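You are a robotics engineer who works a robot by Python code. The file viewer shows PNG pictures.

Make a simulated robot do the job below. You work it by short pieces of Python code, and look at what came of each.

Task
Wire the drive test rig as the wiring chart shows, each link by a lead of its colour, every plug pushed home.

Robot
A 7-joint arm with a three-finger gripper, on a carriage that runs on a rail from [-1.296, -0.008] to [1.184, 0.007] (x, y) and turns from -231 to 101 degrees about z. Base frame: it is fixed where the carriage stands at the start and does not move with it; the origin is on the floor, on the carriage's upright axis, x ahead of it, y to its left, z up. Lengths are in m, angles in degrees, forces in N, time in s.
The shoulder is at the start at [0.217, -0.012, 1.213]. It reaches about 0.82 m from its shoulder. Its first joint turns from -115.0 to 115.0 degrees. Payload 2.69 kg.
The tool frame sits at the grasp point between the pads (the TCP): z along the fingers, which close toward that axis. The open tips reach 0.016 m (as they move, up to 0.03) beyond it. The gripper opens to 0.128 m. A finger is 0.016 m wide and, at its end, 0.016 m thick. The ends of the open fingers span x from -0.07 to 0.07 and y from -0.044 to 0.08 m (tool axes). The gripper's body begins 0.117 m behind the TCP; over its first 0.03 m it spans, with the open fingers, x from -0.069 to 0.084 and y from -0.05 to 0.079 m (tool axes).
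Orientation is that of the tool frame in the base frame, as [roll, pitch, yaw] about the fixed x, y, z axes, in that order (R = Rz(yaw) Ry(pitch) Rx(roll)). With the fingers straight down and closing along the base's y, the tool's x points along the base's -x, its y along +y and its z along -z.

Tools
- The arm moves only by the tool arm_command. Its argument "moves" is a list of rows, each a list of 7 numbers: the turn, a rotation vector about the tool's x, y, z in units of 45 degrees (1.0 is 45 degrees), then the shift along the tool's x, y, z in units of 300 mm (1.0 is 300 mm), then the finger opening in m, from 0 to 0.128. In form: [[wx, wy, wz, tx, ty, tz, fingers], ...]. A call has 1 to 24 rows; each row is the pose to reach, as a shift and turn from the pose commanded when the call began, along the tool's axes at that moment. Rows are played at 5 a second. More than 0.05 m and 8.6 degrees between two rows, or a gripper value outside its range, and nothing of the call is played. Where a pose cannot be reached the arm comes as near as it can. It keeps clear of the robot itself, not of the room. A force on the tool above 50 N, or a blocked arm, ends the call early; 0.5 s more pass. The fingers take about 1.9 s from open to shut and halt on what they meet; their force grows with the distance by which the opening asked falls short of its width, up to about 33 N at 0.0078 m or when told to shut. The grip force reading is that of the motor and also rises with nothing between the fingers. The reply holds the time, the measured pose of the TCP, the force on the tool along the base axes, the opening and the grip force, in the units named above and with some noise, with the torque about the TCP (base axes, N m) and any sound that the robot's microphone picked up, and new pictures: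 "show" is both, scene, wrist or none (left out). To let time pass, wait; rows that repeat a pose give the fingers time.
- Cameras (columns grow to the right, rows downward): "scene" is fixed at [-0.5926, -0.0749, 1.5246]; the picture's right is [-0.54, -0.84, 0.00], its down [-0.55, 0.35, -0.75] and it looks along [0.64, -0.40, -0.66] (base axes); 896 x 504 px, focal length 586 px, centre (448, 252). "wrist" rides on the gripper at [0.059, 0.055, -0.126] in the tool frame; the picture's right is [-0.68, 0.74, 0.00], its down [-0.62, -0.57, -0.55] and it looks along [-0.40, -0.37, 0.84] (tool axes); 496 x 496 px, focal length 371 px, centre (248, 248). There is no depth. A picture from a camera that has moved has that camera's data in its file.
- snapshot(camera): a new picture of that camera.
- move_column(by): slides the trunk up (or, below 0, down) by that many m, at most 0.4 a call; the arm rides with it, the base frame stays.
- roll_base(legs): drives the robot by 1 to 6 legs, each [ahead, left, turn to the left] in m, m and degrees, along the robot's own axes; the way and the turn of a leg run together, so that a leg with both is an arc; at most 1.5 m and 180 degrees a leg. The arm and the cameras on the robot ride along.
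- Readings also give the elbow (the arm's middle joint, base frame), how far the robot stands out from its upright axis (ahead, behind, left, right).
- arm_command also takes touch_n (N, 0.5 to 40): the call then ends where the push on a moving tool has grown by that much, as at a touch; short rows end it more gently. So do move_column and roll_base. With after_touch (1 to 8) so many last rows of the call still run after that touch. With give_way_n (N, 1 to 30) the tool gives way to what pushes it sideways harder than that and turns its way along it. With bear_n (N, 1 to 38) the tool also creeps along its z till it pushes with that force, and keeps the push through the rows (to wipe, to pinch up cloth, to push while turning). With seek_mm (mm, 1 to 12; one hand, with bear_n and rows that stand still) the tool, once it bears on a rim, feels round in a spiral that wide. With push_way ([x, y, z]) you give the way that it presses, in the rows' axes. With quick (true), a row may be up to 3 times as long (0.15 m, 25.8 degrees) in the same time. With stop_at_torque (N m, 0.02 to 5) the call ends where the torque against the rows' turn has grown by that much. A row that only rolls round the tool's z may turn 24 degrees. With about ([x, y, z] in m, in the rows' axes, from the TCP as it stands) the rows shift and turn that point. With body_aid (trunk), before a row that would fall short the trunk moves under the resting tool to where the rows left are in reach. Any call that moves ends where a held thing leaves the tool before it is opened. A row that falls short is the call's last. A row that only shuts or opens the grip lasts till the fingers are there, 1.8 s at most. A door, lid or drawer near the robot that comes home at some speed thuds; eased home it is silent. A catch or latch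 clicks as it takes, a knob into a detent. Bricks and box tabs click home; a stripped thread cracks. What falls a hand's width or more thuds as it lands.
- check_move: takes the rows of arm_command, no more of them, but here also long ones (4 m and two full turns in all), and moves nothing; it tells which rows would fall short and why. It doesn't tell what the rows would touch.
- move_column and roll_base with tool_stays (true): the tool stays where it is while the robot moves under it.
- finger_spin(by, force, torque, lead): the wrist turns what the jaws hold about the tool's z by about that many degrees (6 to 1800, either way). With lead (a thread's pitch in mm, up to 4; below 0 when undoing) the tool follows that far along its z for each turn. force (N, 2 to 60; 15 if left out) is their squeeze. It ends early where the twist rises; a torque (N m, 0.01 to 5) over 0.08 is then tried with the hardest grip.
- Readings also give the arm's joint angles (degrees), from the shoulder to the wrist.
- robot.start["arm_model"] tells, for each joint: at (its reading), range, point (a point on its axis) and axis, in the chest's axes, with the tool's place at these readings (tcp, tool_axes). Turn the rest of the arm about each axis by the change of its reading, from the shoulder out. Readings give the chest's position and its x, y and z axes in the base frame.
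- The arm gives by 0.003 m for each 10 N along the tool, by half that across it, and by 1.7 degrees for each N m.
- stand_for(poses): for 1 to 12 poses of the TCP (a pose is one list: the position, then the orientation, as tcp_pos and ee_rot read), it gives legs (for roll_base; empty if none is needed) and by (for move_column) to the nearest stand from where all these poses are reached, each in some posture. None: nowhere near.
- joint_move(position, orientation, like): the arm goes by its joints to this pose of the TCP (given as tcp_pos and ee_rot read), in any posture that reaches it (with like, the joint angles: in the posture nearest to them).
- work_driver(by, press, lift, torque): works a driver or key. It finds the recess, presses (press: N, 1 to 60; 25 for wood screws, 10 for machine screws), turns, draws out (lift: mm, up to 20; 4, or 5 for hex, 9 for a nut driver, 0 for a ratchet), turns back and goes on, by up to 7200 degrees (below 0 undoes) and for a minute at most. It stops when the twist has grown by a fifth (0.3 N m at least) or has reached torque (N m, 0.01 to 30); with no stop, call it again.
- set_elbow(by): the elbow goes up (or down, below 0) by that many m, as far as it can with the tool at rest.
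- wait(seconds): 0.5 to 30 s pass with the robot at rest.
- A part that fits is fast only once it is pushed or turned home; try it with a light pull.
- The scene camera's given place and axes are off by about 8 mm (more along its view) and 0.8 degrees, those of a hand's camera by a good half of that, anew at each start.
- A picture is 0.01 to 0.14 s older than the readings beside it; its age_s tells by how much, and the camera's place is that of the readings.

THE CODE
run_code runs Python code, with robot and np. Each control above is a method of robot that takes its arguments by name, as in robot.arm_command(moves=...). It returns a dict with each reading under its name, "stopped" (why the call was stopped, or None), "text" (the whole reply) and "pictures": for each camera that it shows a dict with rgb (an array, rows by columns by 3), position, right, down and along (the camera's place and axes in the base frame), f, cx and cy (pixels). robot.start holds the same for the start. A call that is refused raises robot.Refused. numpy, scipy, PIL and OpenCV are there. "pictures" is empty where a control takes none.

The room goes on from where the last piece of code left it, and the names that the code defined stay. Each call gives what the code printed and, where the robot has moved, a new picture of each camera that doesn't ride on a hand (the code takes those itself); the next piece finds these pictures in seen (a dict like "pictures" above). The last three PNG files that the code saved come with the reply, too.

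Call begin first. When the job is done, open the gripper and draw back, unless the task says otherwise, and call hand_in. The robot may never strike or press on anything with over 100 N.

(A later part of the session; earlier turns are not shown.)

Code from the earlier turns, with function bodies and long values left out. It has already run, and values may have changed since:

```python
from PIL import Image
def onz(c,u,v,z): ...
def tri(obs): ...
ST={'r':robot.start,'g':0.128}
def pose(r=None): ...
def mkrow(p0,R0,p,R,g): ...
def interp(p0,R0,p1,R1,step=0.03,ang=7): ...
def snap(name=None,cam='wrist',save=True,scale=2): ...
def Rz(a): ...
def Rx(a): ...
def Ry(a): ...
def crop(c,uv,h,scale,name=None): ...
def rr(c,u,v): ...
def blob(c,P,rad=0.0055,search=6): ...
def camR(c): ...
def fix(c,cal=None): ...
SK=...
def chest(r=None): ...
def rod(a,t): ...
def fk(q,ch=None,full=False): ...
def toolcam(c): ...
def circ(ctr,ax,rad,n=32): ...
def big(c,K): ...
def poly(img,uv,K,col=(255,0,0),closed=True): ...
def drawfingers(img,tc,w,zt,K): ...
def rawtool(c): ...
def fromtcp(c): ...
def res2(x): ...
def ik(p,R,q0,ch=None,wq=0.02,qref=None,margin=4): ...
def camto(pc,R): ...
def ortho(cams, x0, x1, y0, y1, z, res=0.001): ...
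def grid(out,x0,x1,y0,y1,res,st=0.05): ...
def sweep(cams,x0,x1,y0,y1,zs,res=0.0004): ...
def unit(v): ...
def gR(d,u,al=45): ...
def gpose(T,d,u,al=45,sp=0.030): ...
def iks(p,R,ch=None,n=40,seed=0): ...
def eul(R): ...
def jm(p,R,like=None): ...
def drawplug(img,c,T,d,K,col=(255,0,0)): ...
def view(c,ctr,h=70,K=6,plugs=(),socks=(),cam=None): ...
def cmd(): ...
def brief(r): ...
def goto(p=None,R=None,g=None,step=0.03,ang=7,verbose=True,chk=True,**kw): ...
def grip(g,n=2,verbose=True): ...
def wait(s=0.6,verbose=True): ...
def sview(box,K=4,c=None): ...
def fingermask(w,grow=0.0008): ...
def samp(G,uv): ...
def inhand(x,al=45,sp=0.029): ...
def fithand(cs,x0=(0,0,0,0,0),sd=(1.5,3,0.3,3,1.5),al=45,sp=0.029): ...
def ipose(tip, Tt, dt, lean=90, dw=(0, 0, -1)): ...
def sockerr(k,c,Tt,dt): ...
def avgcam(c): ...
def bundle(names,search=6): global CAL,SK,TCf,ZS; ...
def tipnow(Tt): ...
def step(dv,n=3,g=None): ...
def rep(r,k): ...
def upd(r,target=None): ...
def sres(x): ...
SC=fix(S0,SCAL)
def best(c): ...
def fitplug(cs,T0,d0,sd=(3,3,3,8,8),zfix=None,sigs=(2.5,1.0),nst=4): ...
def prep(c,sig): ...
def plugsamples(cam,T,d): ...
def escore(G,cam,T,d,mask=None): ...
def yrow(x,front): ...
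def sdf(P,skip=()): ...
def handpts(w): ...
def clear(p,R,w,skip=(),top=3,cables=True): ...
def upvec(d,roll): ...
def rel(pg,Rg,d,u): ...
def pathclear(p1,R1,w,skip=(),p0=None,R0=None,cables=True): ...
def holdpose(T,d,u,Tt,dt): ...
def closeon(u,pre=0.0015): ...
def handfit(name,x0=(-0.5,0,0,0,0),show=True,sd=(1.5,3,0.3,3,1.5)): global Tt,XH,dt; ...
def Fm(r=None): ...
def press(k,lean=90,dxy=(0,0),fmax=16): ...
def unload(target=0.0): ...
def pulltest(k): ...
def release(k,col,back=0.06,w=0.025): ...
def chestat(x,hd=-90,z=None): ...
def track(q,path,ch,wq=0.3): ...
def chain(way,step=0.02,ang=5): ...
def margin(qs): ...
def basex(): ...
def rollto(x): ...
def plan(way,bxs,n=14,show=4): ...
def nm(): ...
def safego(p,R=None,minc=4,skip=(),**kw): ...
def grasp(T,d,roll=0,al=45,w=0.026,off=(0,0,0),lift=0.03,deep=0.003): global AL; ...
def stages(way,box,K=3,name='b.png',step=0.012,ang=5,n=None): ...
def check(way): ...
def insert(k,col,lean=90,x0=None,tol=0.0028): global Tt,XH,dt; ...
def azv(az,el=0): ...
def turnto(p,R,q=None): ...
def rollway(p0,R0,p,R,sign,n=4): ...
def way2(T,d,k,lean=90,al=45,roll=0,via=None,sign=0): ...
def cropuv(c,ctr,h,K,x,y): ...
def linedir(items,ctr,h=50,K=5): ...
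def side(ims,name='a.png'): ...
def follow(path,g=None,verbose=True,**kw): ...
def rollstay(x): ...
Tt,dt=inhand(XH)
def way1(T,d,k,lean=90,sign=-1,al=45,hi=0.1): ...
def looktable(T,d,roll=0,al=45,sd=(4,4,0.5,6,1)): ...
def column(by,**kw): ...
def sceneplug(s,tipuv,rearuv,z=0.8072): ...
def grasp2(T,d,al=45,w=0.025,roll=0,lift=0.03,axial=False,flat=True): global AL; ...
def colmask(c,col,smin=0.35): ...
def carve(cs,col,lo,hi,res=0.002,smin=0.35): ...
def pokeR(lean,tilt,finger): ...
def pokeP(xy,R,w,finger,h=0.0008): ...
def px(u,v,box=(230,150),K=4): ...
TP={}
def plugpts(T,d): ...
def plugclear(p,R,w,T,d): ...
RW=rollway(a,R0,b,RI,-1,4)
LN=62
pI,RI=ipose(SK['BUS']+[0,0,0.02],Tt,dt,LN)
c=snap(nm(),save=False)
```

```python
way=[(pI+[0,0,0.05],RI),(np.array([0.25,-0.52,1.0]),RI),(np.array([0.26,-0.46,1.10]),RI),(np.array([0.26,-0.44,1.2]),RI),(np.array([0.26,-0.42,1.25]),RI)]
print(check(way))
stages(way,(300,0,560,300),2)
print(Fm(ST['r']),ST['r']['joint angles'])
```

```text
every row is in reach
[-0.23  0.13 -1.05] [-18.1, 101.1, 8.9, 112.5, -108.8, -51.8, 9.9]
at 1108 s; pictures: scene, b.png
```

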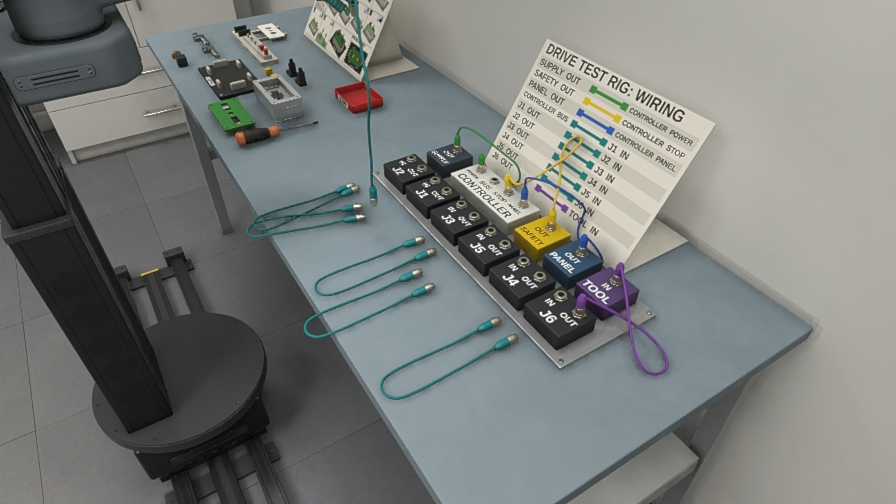

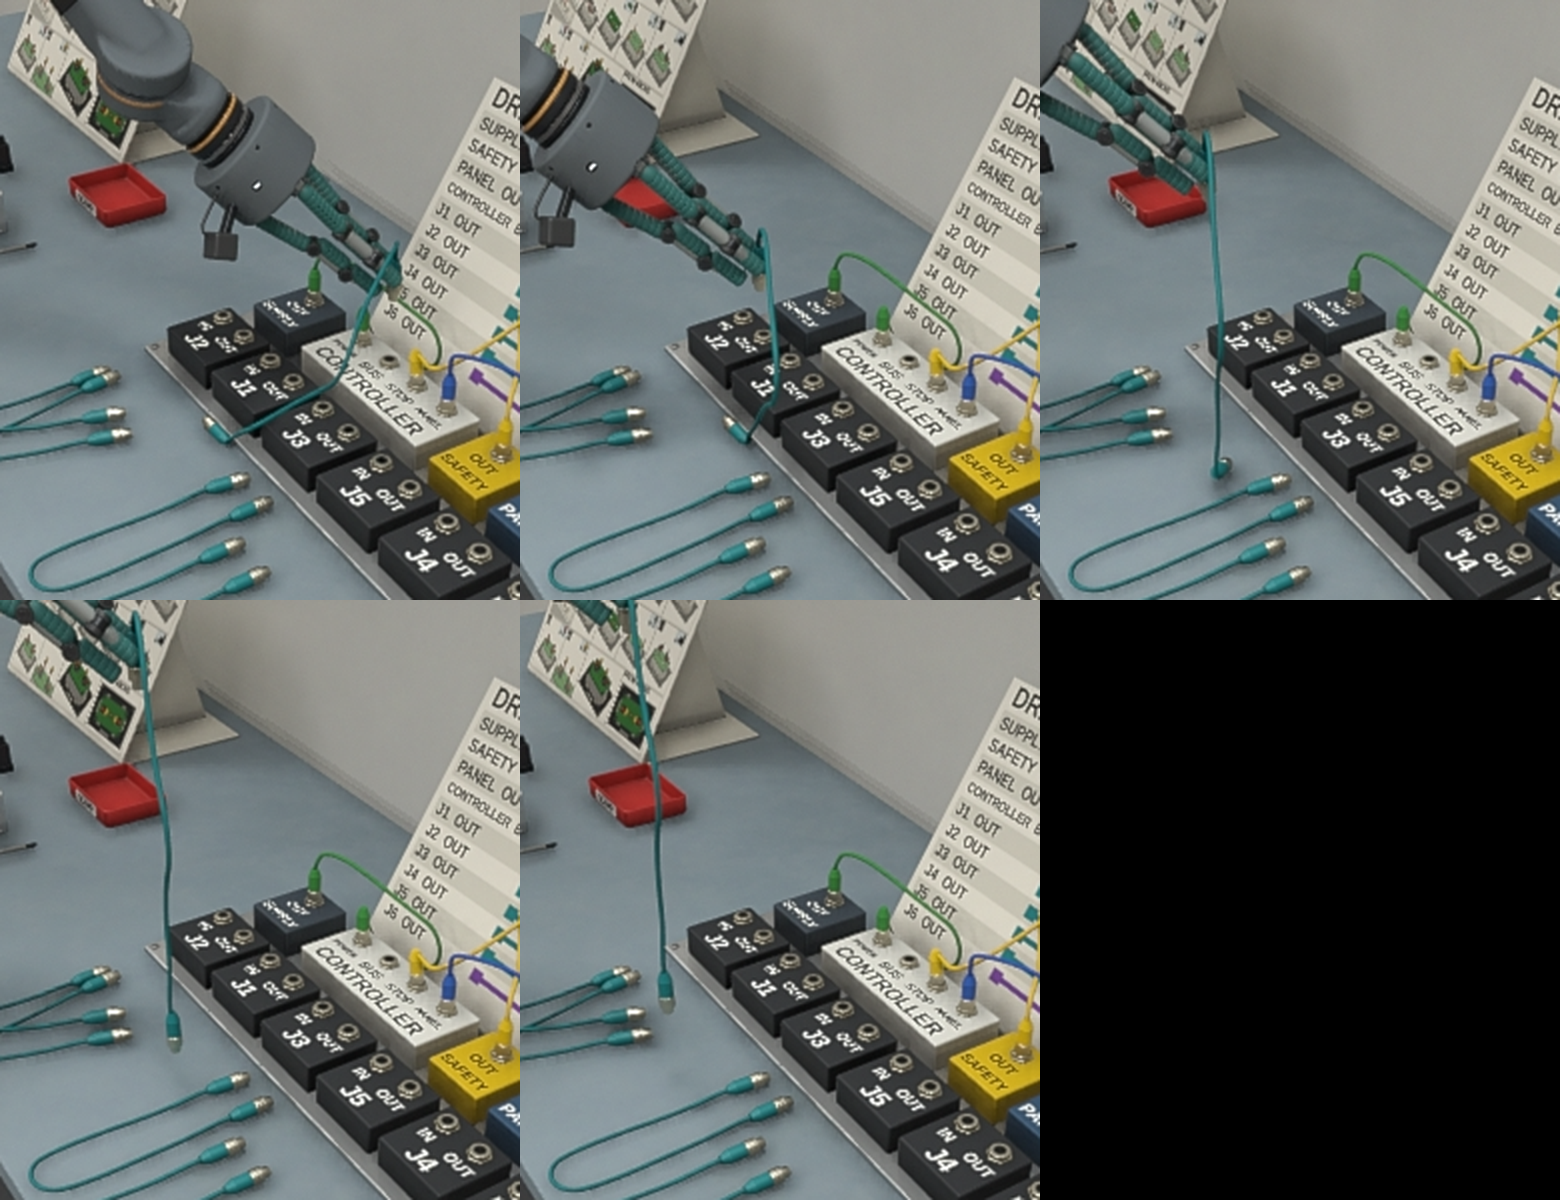

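```python
for z in (0.88,0.90,0.92): print(z,onz(SC,373.5,205,z).round(3)-cmd()[0].round(3), onz(SC,387,225,z-0.05).round(3)-np.array([0.26,-0.44,1.2]))
print('held rear',(tipnow(Tt)+[0,0,0.0445]-cmd()[0]).round(3))
c=snap(nm(),save=False); Image.fromarray(big(c,2)).save('a.png')
```

```text
0.88 [-0.049 -0.009 -0.369] [-0.055 -0.009 -0.37 ]
0.9 [-0.074  0.002 -0.349] [-0.079  0.002 -0.35 ]
0.92 [-0.099  0.014 -0.329] [-0.102  0.013 -0.33 ]
held rear [-0.011 -0.022  0.003]
at 1111 s; pictures: a.png
```

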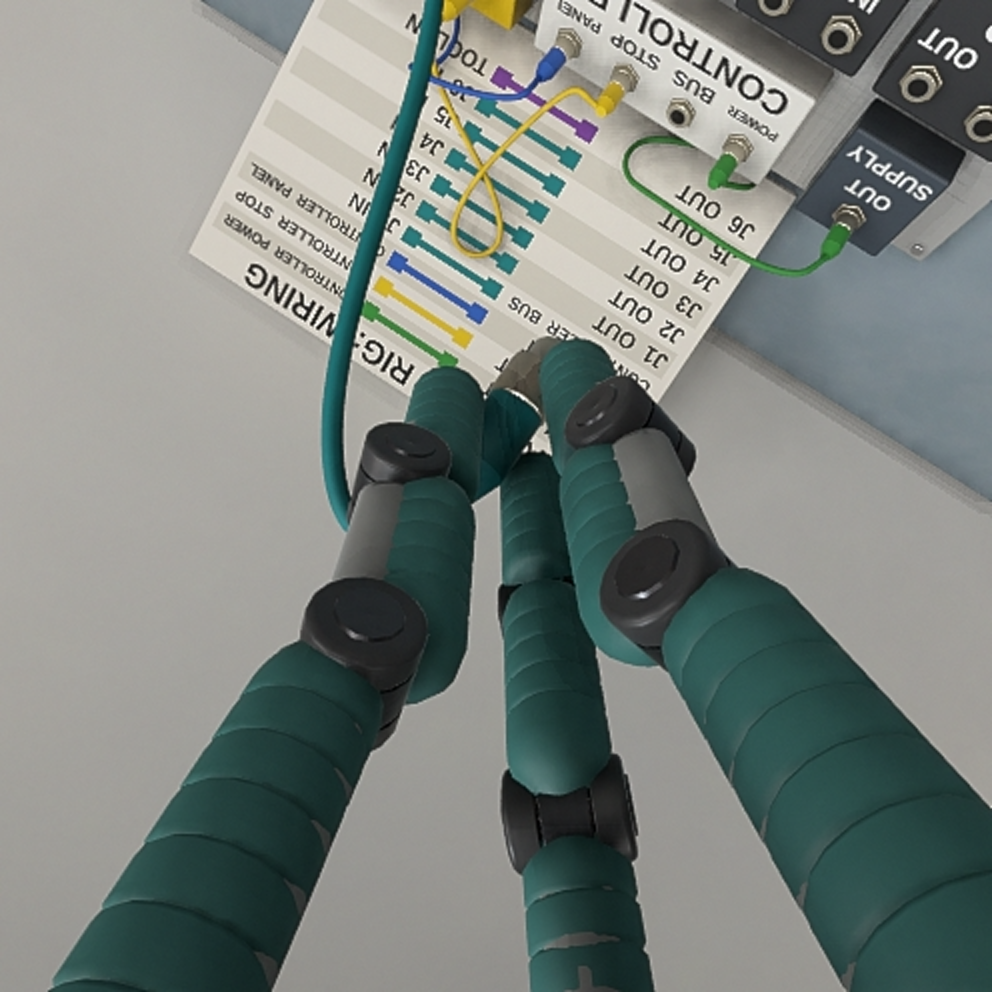

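```python
way=[(np.array([0.285,-0.345,1.19]),RI),(np.array([0.285,-0.345,1.163]),RI),(np.array([0.282,-0.385,1.14]),RI),(np.array([0.275,-0.44,1.11]),RI),(np.array([0.26,-0.51,1.07]),RI)]
print(check(way))
stages(way,(260,30,520,300),2,step=0.008)
print(Fm(ST['r']),ST['r']['joint angles'])
```

```text
every row is in reach
[ 0.25  0.28 -0.37] [-32.4, 99.3, 41.2, 109.4, -63.2, -33.3, -41.6]
at 1127 s; pictures: scene, b.png
```

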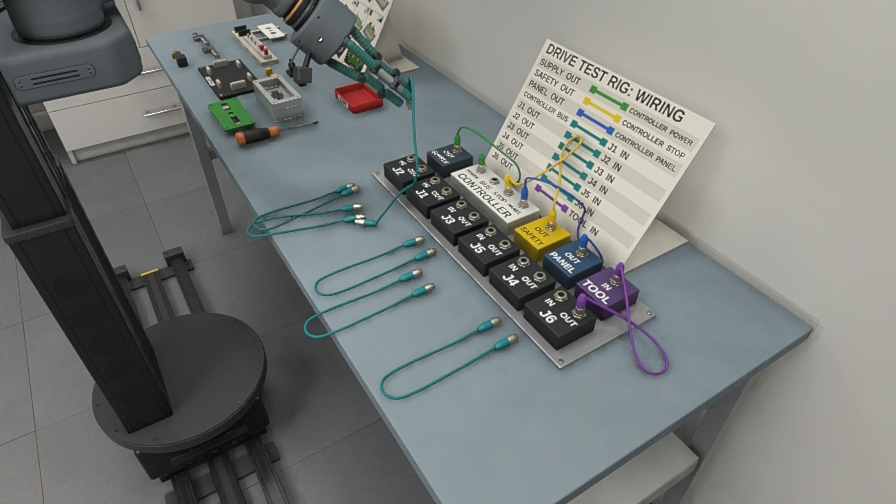

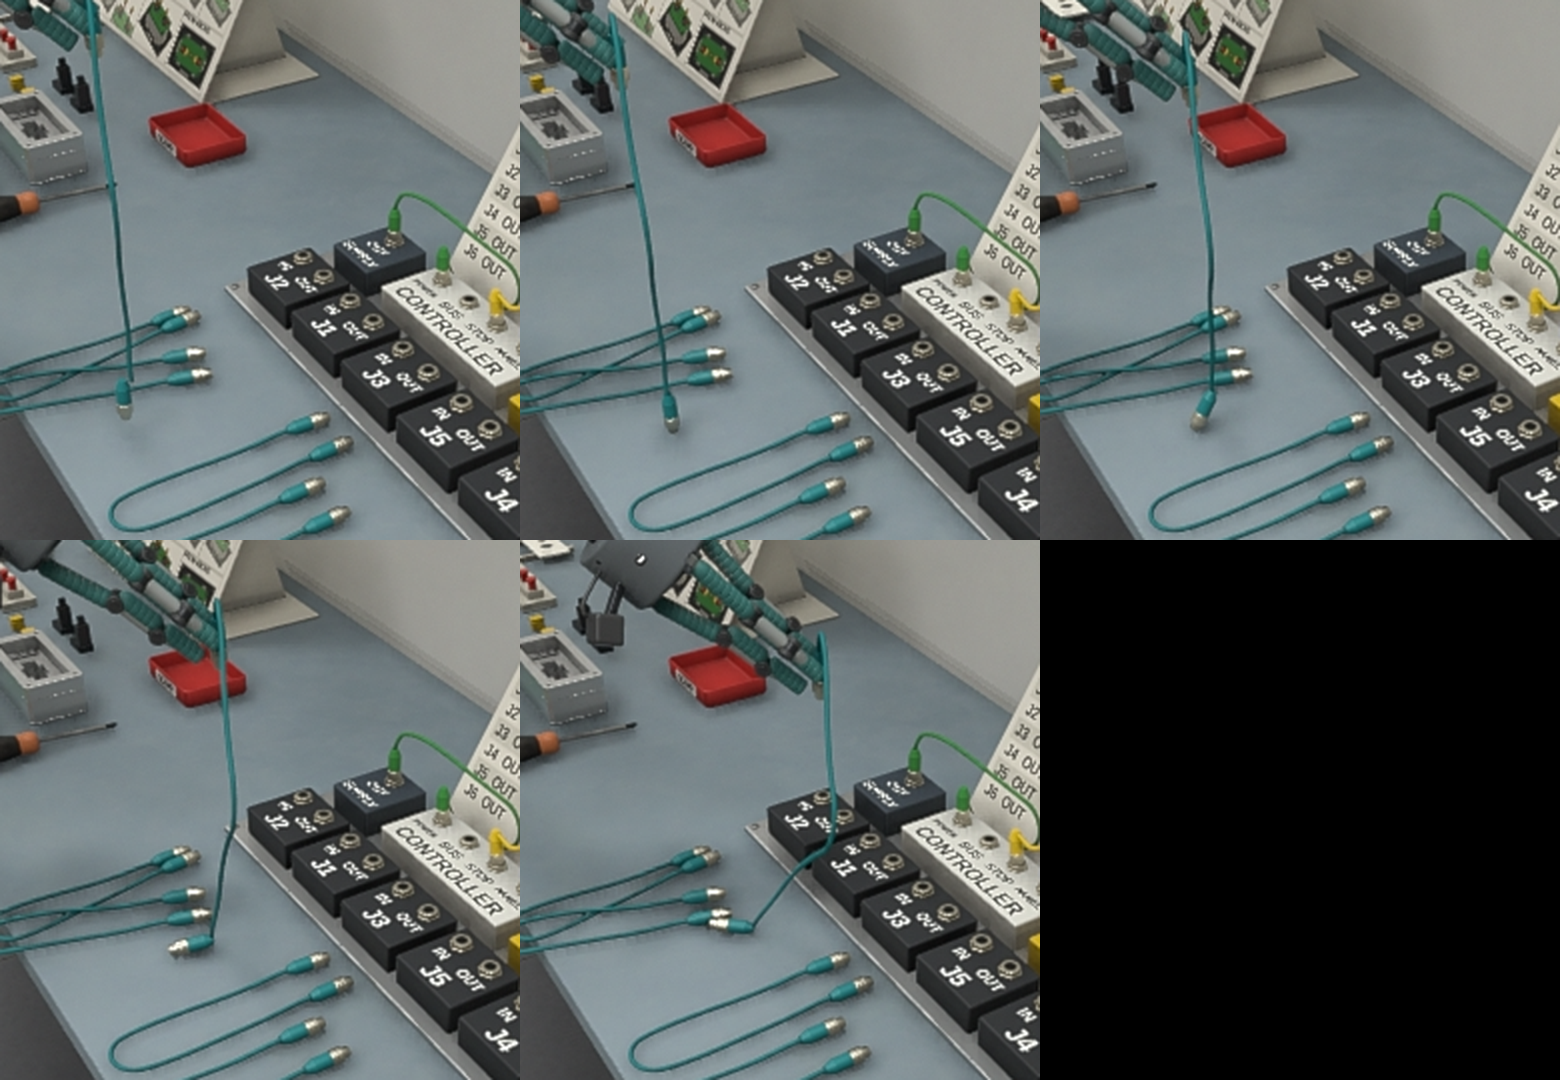

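```python
way=[(np.array([0.235,-0.57,1.015]),RI),(np.array([0.22,-0.63,0.96]),RI),(pI+[0,0,0.03],RI),(pI,RI)]
stages(way,(320,110,540,280),3,step=0.008)
print(Fm(ST['r']),ST['r']['joint angles'])
```

```text
[-0.02 -0.49 -0.37] [-18.0, 67.5, 79.1, 66.9, -51.9, -21.1, -44.7]
at 1141 s; pictures: scene, b.png
```

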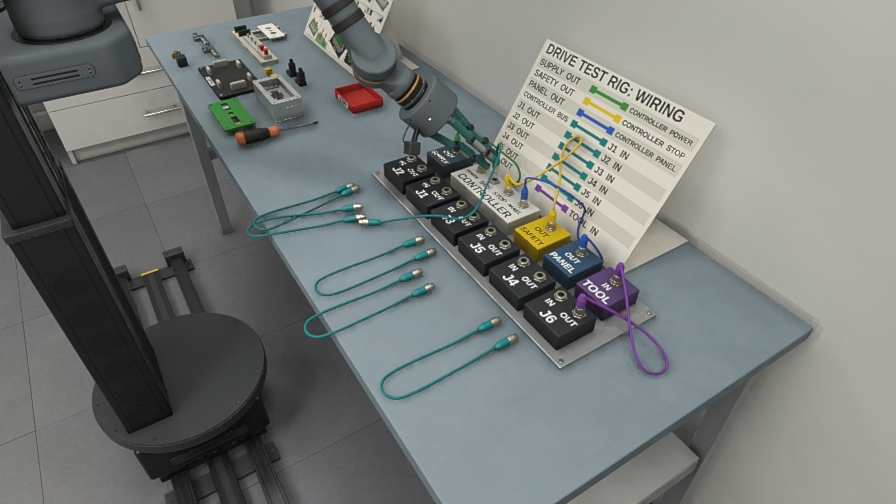

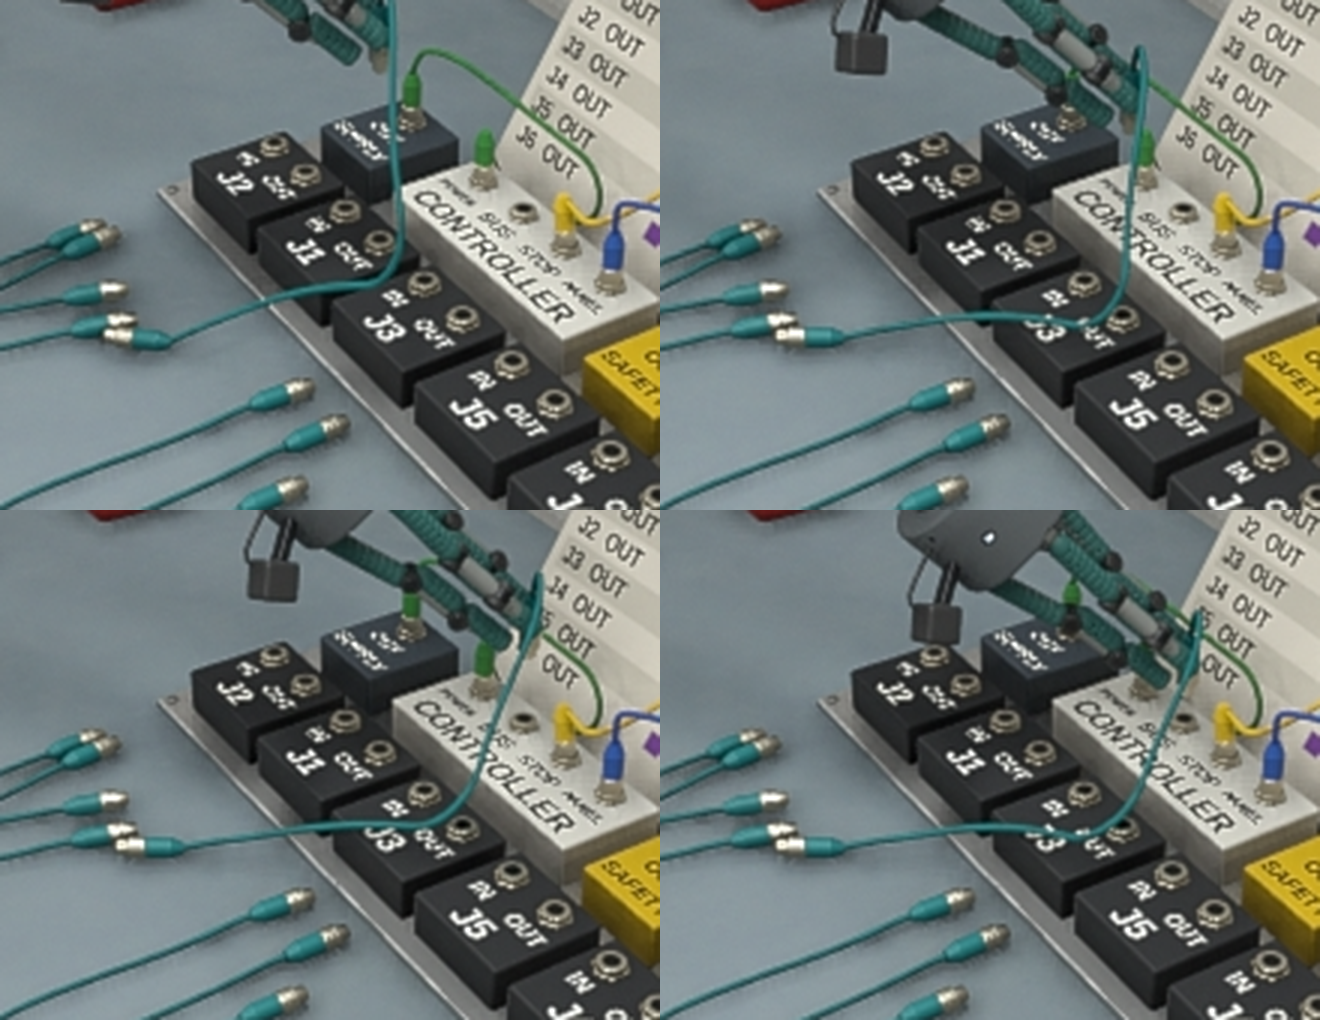

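```python
way=[ipose(SK['BUS']+[0,0,0.02],Tt,dt,ln) for ln in (72,80)]
stages(way,(320,110,540,280),4,step=0.008,ang=2)
print(Fm(ST['r']),ST['r']['joint angles'])
```

```text
[ 0.35  0.24 -0.42] [2.3, 51.5, 77.4, 71.4, -71.2, -35.2, -36.3]
at 1147 s; pictures: scene, b.png
```

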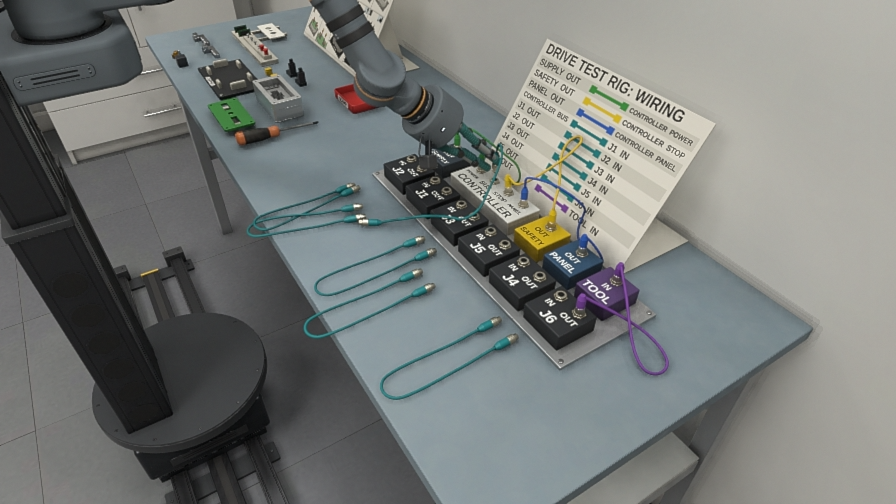

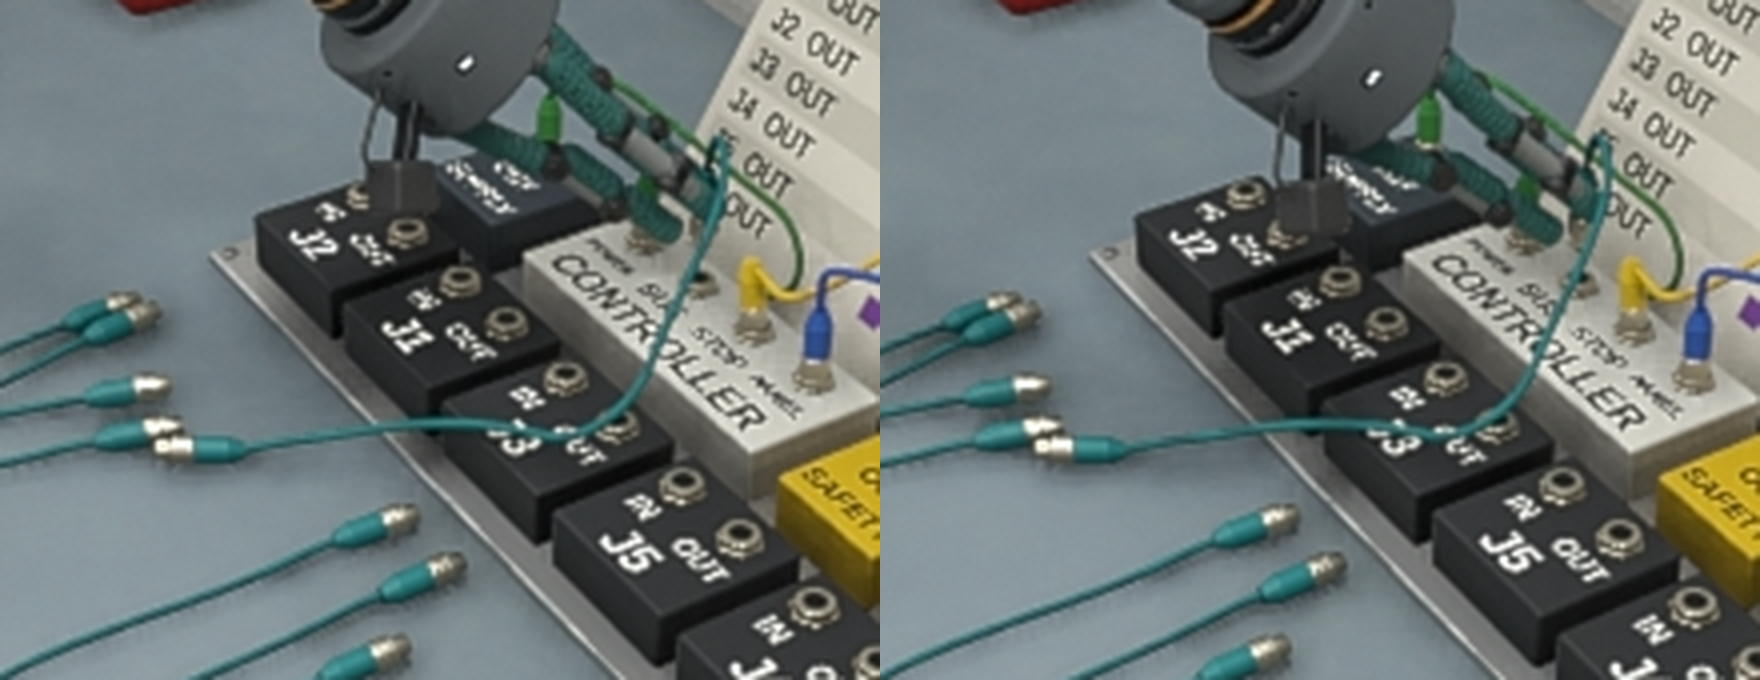

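```python
ok=insert('BUS','teal',lean=80); print(ok)
s=snap(nm(),'scene',save=False)
sview((320,110,540,280),4,s).save('b.png')
```

```text
inhand [-1.44  0.91  0.06  0.63 -0.41] 101 w 0.0163
sock (array([ 0.0002, -0.0016,  0.    ]), array([-0.0005,  0.0004,  0.021 ]), array([ 0.0004, -0.0095, -1.    ]))
BUS OK -0.7:0.1(0.1,-0.1) 0.9:1.6(0.7,0.1) 1.6:2.6(0.5,-0.4) 2.0:5.1(0.7,-0.1) 1.7:6.7(0.9,-0.6) 2.6:7.7(0.7,0.2) 2.8:9.9(1.1,0.6) 4.1:11.4(1.5,0.8) heard: snap 6.9:8.6(0.9,0.1) 7.3:9.7(1.5,0.5) 7.3:11.8(2.1,1.5) 8.4:13.3(2.0,0.7) 8.4:16.3(1.2,-0.0)
pull [-2.2 -3.  -3.2] rise mm -0.9 depth 9.2 [-1.4 -2.   0.6]
True
at 1179 s; pictures: scene, a.png, b.png
```

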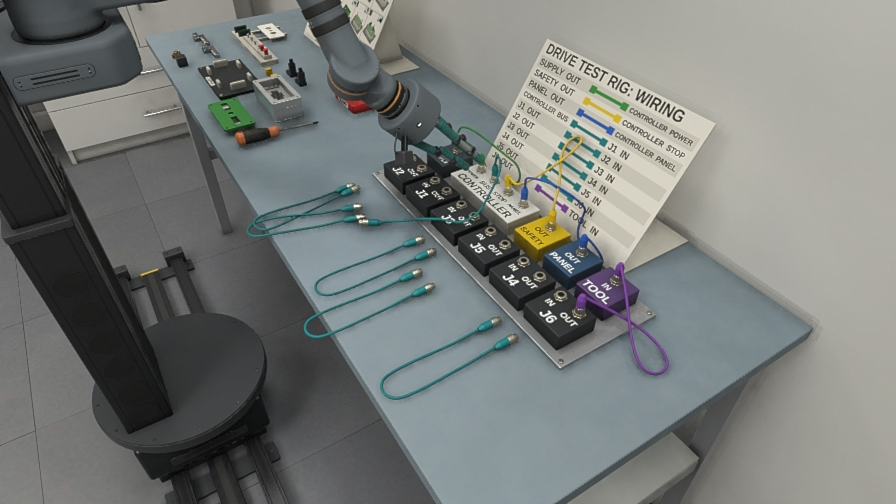

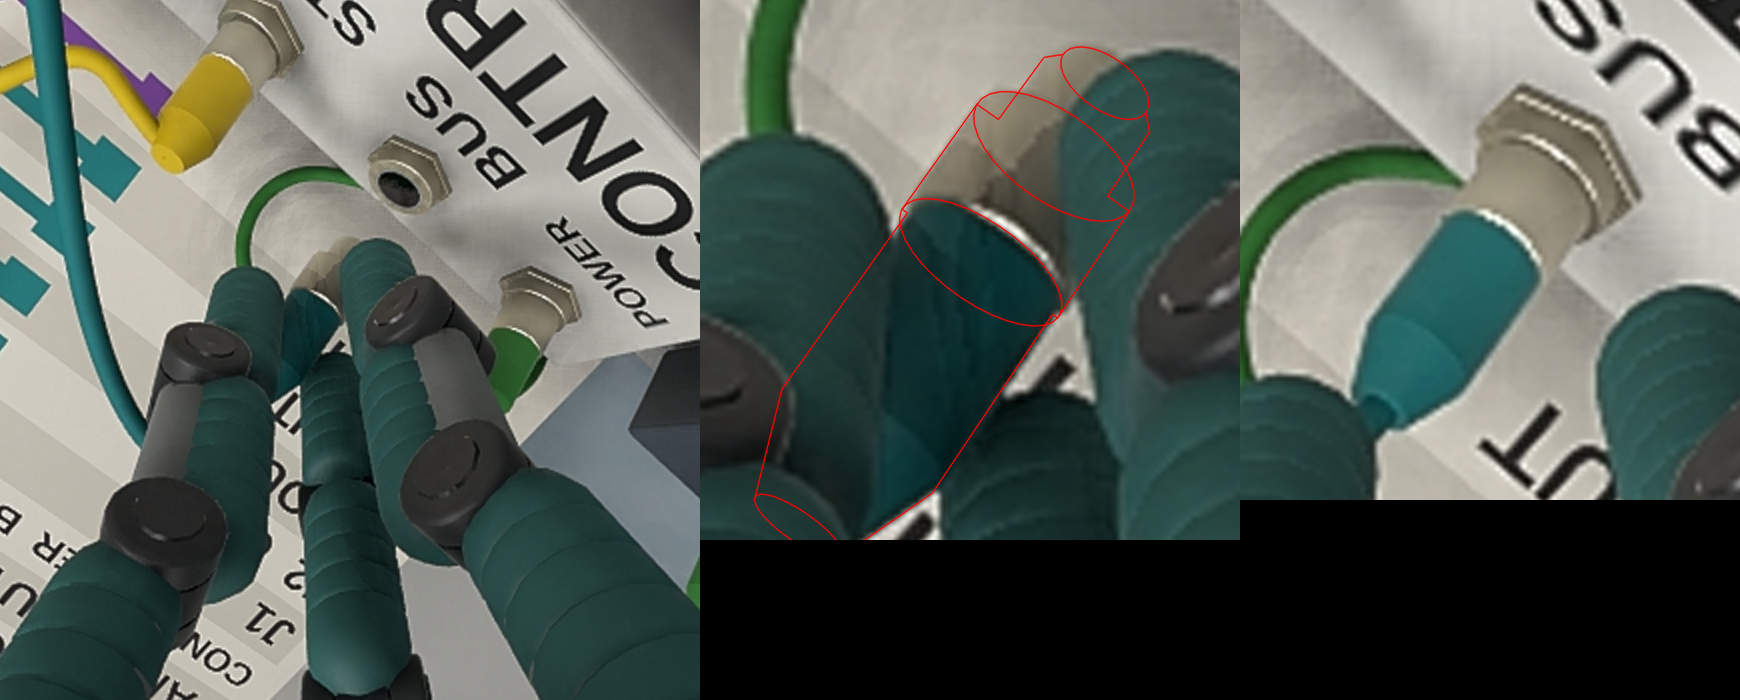

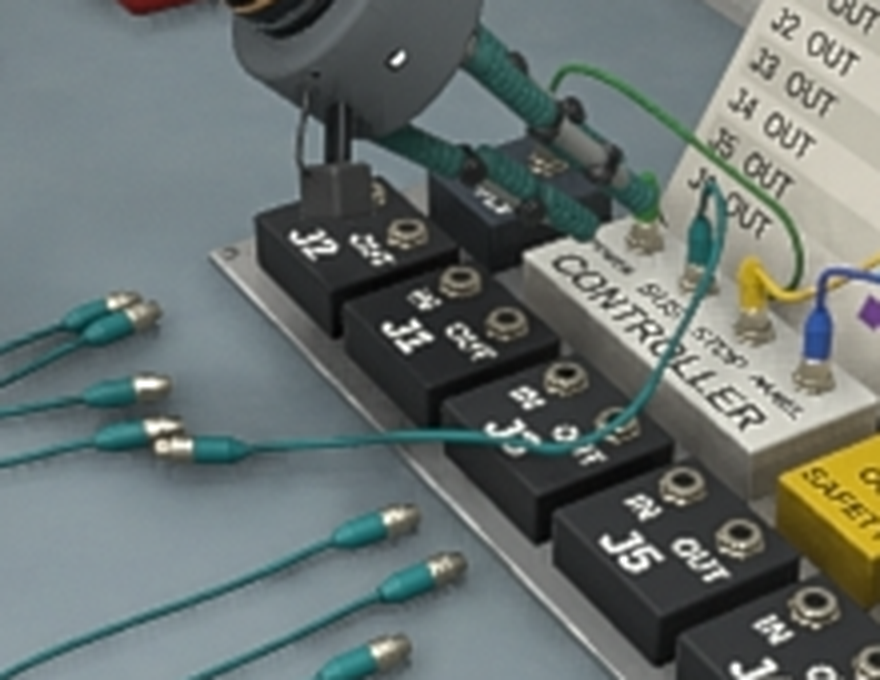

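```python
safego(cmd()[0]+[0.0,0.03,0.10],step=0.02)
s=snap(nm(),'scene',save=False)
T,d=sceneplug(s,px(153,449,(320,110)),px(243,451,(320,110)))
view(s,T-0.02*d,h=25,K=14,plugs=[(T,d),TP['T2a']],cam=SC).save('a.png')
for al,sp in((45,0.029),(50,0.031)):
    pg,Rg=gpose(T,d,upvec(d,0),al,sp); print(al,clear(pg,Rg,0.025,(),4,False),plugclear(pg,Rg,0.025,*TP['T2a']),plugclear(pg,Rg,0.0205,*TP['T2a']))
W=way2(T,d,'J1I',via=np.array([0.27,-0.52,0.96]))
for p,R in W: print(p.round(3),np.round(eul(R)),clear(p,R,0.025,(),1,False))
bx,q=plan(W,[0.0,0.2,0.4,0.5,0.6,0.7],show=8)
```

```text
len 0.04460198943979058
fit [ 0.2694 -0.419   0.8072] [0.5757 0.8177 0.0025] az 54.9 el 0.1 [-2.  -0.4 -0.   1.6  0.1] 119
45 [(-1.1, 'table', 'Btip'), (19.6, 'J1', 'Ckn'), (32.6, 'plate', 'Ckn'), (37.4, 'J3', 'body')] (np.float64(10.4), 'Ctip') (np.float64(10.0), 'Ctip')
50 [(-0.7, 'table', 'Btip'), (23.6, 'J1', 'Ckn'), (33.3, 'plate', 'Ckn'), (48.5, 'J3', 'body')] (np.float64(11.0), 'Atip') (np.float64(10.8), 'Atip')
[ 0.246 -0.452  0.991] [135.   0. 145.] [(138.4, 'J1', 'Ctip')]
[ 0.246 -0.452  0.831] [135.   0. 145.] [(-1.1, 'table', 'Btip')]
[ 0.246 -0.452  0.911] [135.   0. 145.] [(73.1, 'J1', 'Ckn')]
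[ 0.252 -0.469  0.923] [156.  12. 151.] [(70.8, 'J1', 'Ctip')]
[ 0.258 -0.486  0.935] [180.  17. 162.] [(69.2, 'J1', 'Btip')]
[ 0.264 -0.503  0.948] [-156.   12.  174.] [(79.0, 'J1', 'Btip')]
[ 0.27 -0.52  0.96] [-135.    0. -180.] [(79.3, 'J1', 'Atip')]
[ 0.266 -0.568  0.919] [-135.    0. -180.] [(35.0, 'skJ1I', 'Atip')]
[ 0.266 -0.568  0.889] [-135.    0. -180.] [(7.3, 'J1', 'Atip')]
plan 34 0.0 [  2. -21.  59.  88.  15.  81. -85.] [84. 44. 65. 30. 67. 85. 62.] 9
plan 27 0.0 [ 16. -40.  62.  80.  16.  84. -81.] [84. 63. 63. 17. 85. 82. 87.] 8
plan 7 0.4 [  15.   14.   66.   71. -142. -107.  128.] [42. 12. 59. 25. 12. 59. 45.] 15
plan 4 0.4 [  13.   17.   66.   70. -142. -108.  128.] [35.  7. 59. 29. 11. 58. 45.] 13
plan 0 0.2 [ 42. -47.  62.  81.   1.  91. -94.] [ 22.   4.  66.  37. 101.  75.  72.] 7
plan -14 0.0 [ 40. -69.  73.  53.  11.  97. -72.] [30. -8. 58. 38. 87. 69. 95.] 10
plan -17 0.2 [ 32. -34.  59.  88.   1.  87. -96.] [ -3. -13.  66.  32.  93.  79.  49.] 9
plan -19 0.0 [ 27. -53.  66.  71.  15.  88. -77.] [50.  8. 63. 43. 75. 78. 90.] 33
at 1180 s; pictures: scene, a.png
```

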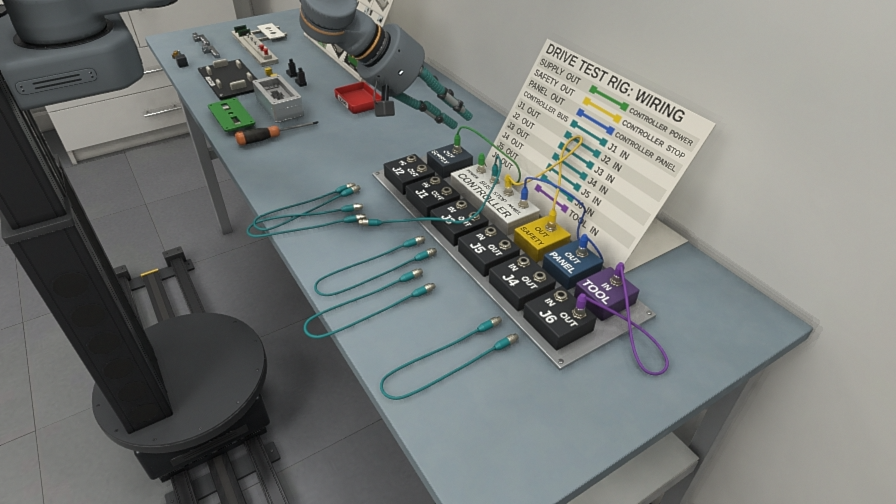

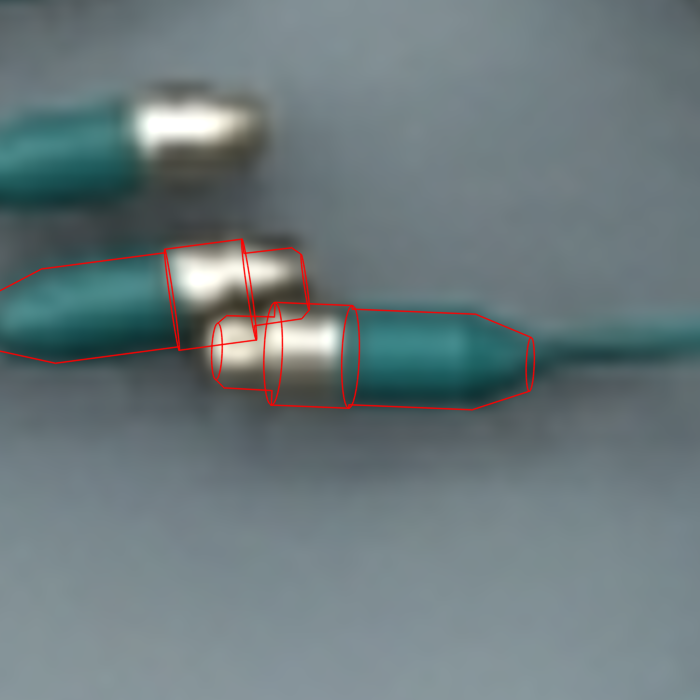

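```python
bx,q=plan(W,[0.05,0.1,0.15,0.75,0.85],n=20,show=8)
print(robot.start['arm_model'])
```

```text
plan 34 0.05 [ 21. -39.  61.  84.  13.  83. -85.] [75. 48. 65. 23. 81. 82. 83.] 7
plan 33 0.05 [ 15. -32.  59.  88.  13.  82. -86.] [73. 38. 65. 30. 76. 84. 72.] 7
plan 32 0.05 [ 24. -43.  61.  82.  13.  84. -84.] [72. 53. 64. 19. 84. 81. 84.] 8
plan 26 0.1 [ 28. -42.  60.  85.  10.  85. -87.] [61. 31. 66. 26. 84. 81. 78.] 7
plan 26 0.1 [ 36. -52.  63.  78.   9.  88. -85.] [54. 42. 64. 16. 90. 77. 83.] 10
plan 21 0.1 [ 25. -38.  60.  87.  10.  84. -88.] [57. 26. 66. 30. 82. 82. 72.] 7
plan 19 0.15 [ 39. -50.  62.  80.   5.  89. -90.] [46. 24. 66. 25. 92. 76. 80.] 8
plan 13 0.05 [  6. -20.  58.  92.  12.  81. -89.] [59. 18. 64. 26. 65. 85. 44.] 12
{'at': [4.25, 55.72, 15.11, 126.11, -11.76, 45.05, -71.62], 'range': [[-112.0, 112.0], [-135.0, 135.0], [-18.0, 155.0], [2.0, 147.0], [-164.0, 164.0], [-164.0, 164.0], [-172.0, 172.0]], 'point': [[0.06, 0.0, -0.1], [0.2166, -0.0116, -0.02], [0.2166, -0.0116, 0.0], [0.271, -0.1058, 0.2681], [0.3081, -0.1699, 0.232], [0.3578, -0.2559, 0.1084], [0.3578, -0.2559, 0.0384]], 'axis': [[0.0, 0.0, -1.0], [0.0, 0.0, -1.0], [0.8657, 0.5006, 0.0], [0.8657, 0.5006, 0.0], [0.3136, -0.5423, -0.7795], [0.8219, 0.2722, -0.5004], [0.0, -0.0008, -1.0]], 'slides': [False, False, False, False, False, False, False], 'tcp': [0.3578, -0.2561, -0.1716], 'tool_axes': [[-1.0, 0.0006, 0.0], [0.0006, 1.0, -0.0008], [0.0, -0.0008, -1.0]]}
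at 1180 s; pictures: none, as the robot has not moved
```

```python
grip(0.06,1,False)
safego([0.25,-0.50,1.10],step=0.025)
rollto(0.05)
def jpath(q0,q1,n=12):
    ch=chest(); o=[]
    for t in np.linspace(0,1,n):
        p,R,pts,axs=fk(np.array(q0)+(np.array(q1)-np.array(q0))*t,ch,True); o.append((p.round(2),pts[3].round(2),pts[5].round(2),clear(p,R,0.06,(),1,False)[0]))
    return o
hv=W[0][0]+[0,0,0.08]
q1=track(q,[(hv,W[0][1])]*3,chest())[-1]; print(q1.round())
for o in jpath(ST['r']['joint angles'],q1): print(*o)
```

```text
base [0.0547, -0.0002, -90.4] [-0.2996, -0.5018, 1.1] None
[ 21. -39.  49.  86.   8.  94. -83.]
[-0.3 -0.5  1.1] [-0.12 -0.26  1.47] [-0.26 -0.31  1.29] (223.6, 'skJ6O', 'Atip')
[-0.33 -0.54  1.09] [-0.12 -0.29  1.47] [-0.26 -0.36  1.29] (227.2, 'skJ6O', 'Atip')
[-0.35 -0.57  1.08] [-0.12 -0.32  1.46] [-0.25 -0.4   1.29] (226.3, 'skJ6O', 'Atip')
[-0.34 -0.59  1.07] [-0.11 -0.35  1.46] [-0.23 -0.45  1.29] (212.5, 'skJ6O', 'Atip')
[-0.32 -0.61  1.06] [-0.1  -0.37  1.45] [-0.21 -0.5   1.29] (182.4, 'skJ6O', 'Atip')
[-0.28 -0.62  1.04] [-0.08 -0.39  1.45] [-0.18 -0.54  1.28] (137.7, 'skJ6O', 'Atip')
[-0.22 -0.62  1.02] [-0.06 -0.41  1.44] [-0.13 -0.57  1.28] (94.2, 'skJ6O', 'Atip')
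[-0.14 -0.61  1.  ] [-0.04 -0.43  1.44] [-0.09 -0.6   1.28] (94.6, 'skJ6O', 'Atip')
[-0.05 -0.58  1.  ] [-0.02 -0.44  1.43] [-0.04 -0.61  1.28] (106.8, 'skPANEL', 'Ctip')
[ 0.05 -0.55  1.01] [ 0.01 -0.44  1.42] [ 0.02 -0.62  1.27] (120.3, 'skJ5I', 'Ctip')
[ 0.15 -0.51  1.03] [ 0.04 -0.44  1.42] [ 0.07 -0.62  1.27] (148.0, 'J3', 'Ctip')
[ 0.25 -0.45  1.07] [ 0.07 -0.43  1.41] [ 0.13 -0.61  1.27] (199.4, 'J1', 'Ctip')
at 1186 s; pictures: scene
```

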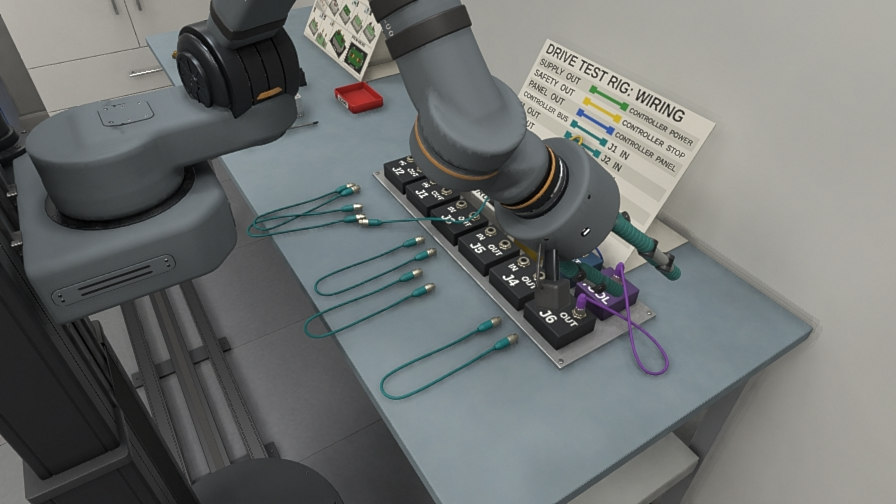

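```python
safego(cmd()[0]+[0,0.02,0.05],step=0.025)
hv=W[0][0]+[0,0,0.13]
q1=track(q,[(hv,W[0][1])]*3,chest())[-1]
jm(hv,W[0][1],q1)
print(check(W))
safego(*W[0],step=0.025)
T,d=looktable(T,d,sd=(2.5,2.5,0.3,4,0.7))
c=snap(nm(),save=False); Image.fromarray(big(c,2)).save('b.png')
```

```text
t 1191.6 p [0.2453, -0.4521, 1.1224] rot [134.7, -0.1, 144.9] F [0.2, -0.6, 0.8] T [0.01, -0.03, 0.01] w 0.0595 gf 0.0
[18.0, -35.6, 43.1, 85.6, 3.1, 101.4, -82.8]
every row is in reach
fit [ 0.2668 -0.4175  0.8072] [0.5429 0.8398 0.0024] az 57.1 el 0.1 [-0.3 -2.2 -0.  -2.3 -0. ] 140
fit [ 0.2669 -0.4172  0.8072] [0.5407 0.8412 0.0035] az 57.3 el 0.2 [ 0.3 -0.1  0.  -0.1  0.1] 123
at 1198 s; pictures: scene, a.png, b.png
```

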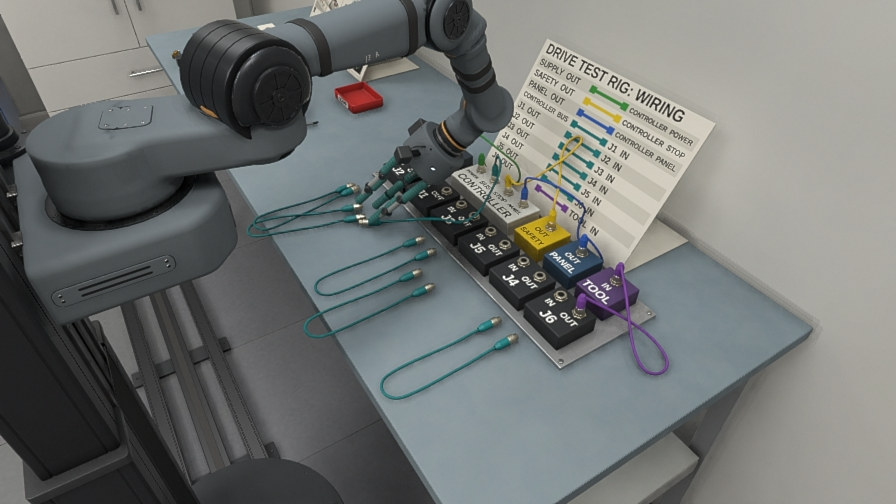

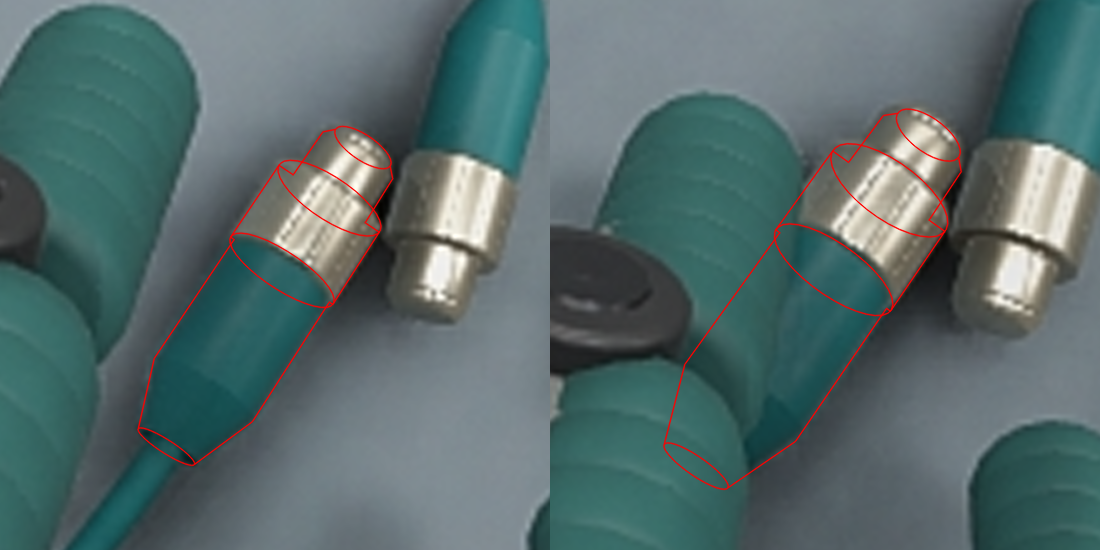

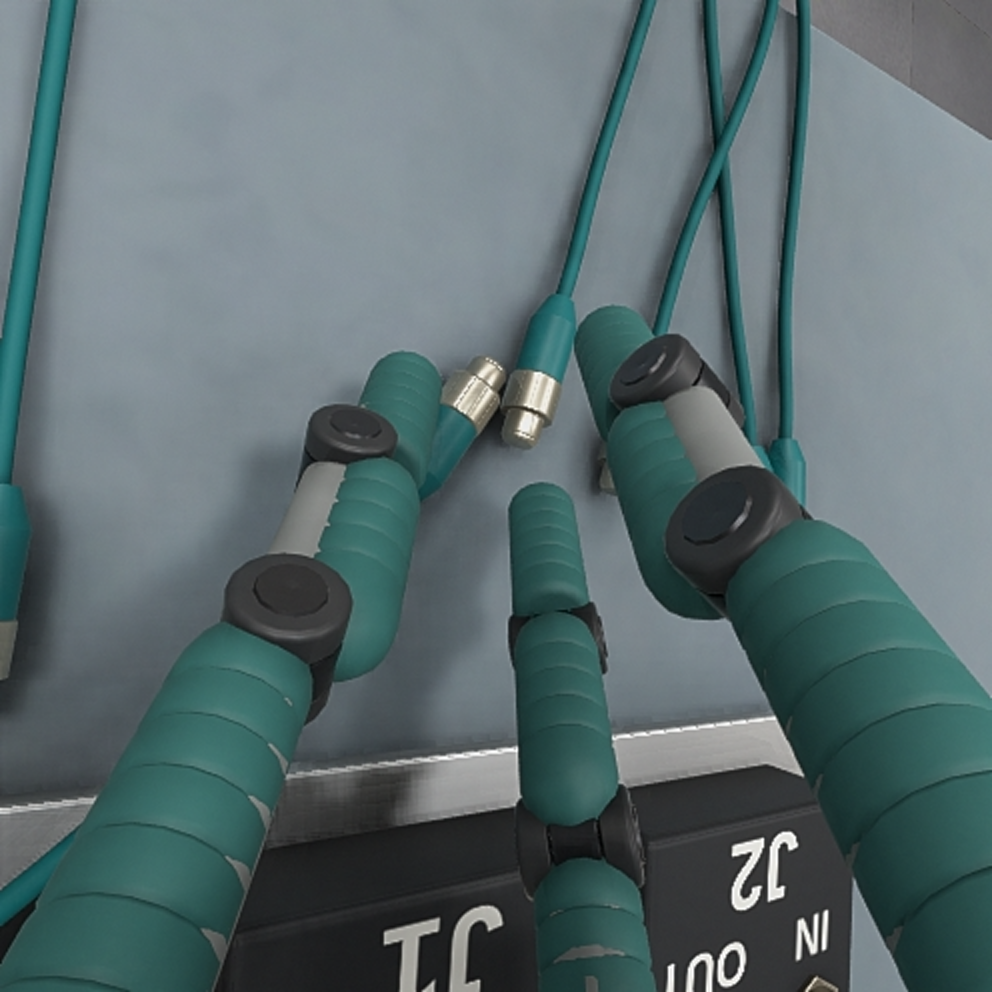

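```python
ok,T,d=grasp2(T,d); print(ok)
sview((300,110,560,290),4).save('b.png')
```

```text
fit [ 0.266  -0.4174  0.8072] [ 0.5448  0.8386 -0.0002] az 57.0 el -0.0 [-0.7 -0.7 -0.   0.3 -0. ] 116
cage [ 2.8 -0.4  0.2] moved 1.0 mm 0.3 deg
  touch: stopped in row 5: the force on the tool changed by as much a [0.2438, -0.4514, 0.8324]
t 1209.7 p [0.2443, -0.4525, 0.8315] rot [134.8, -0.1, 147.3] F [-0.87, -1.01, 2.64] T [0.04, 0.01, 0.0] w 0.0169 gf 26.2
rel [ 1.5 -0.6  0.9] [ 0.6 -1.2 -0.1]
inhand [-1.2   1.34  0.04 -0.23  0.22] 97 w 0.0169
True
at 1213 s; pictures: scene, a.png, b.png
```

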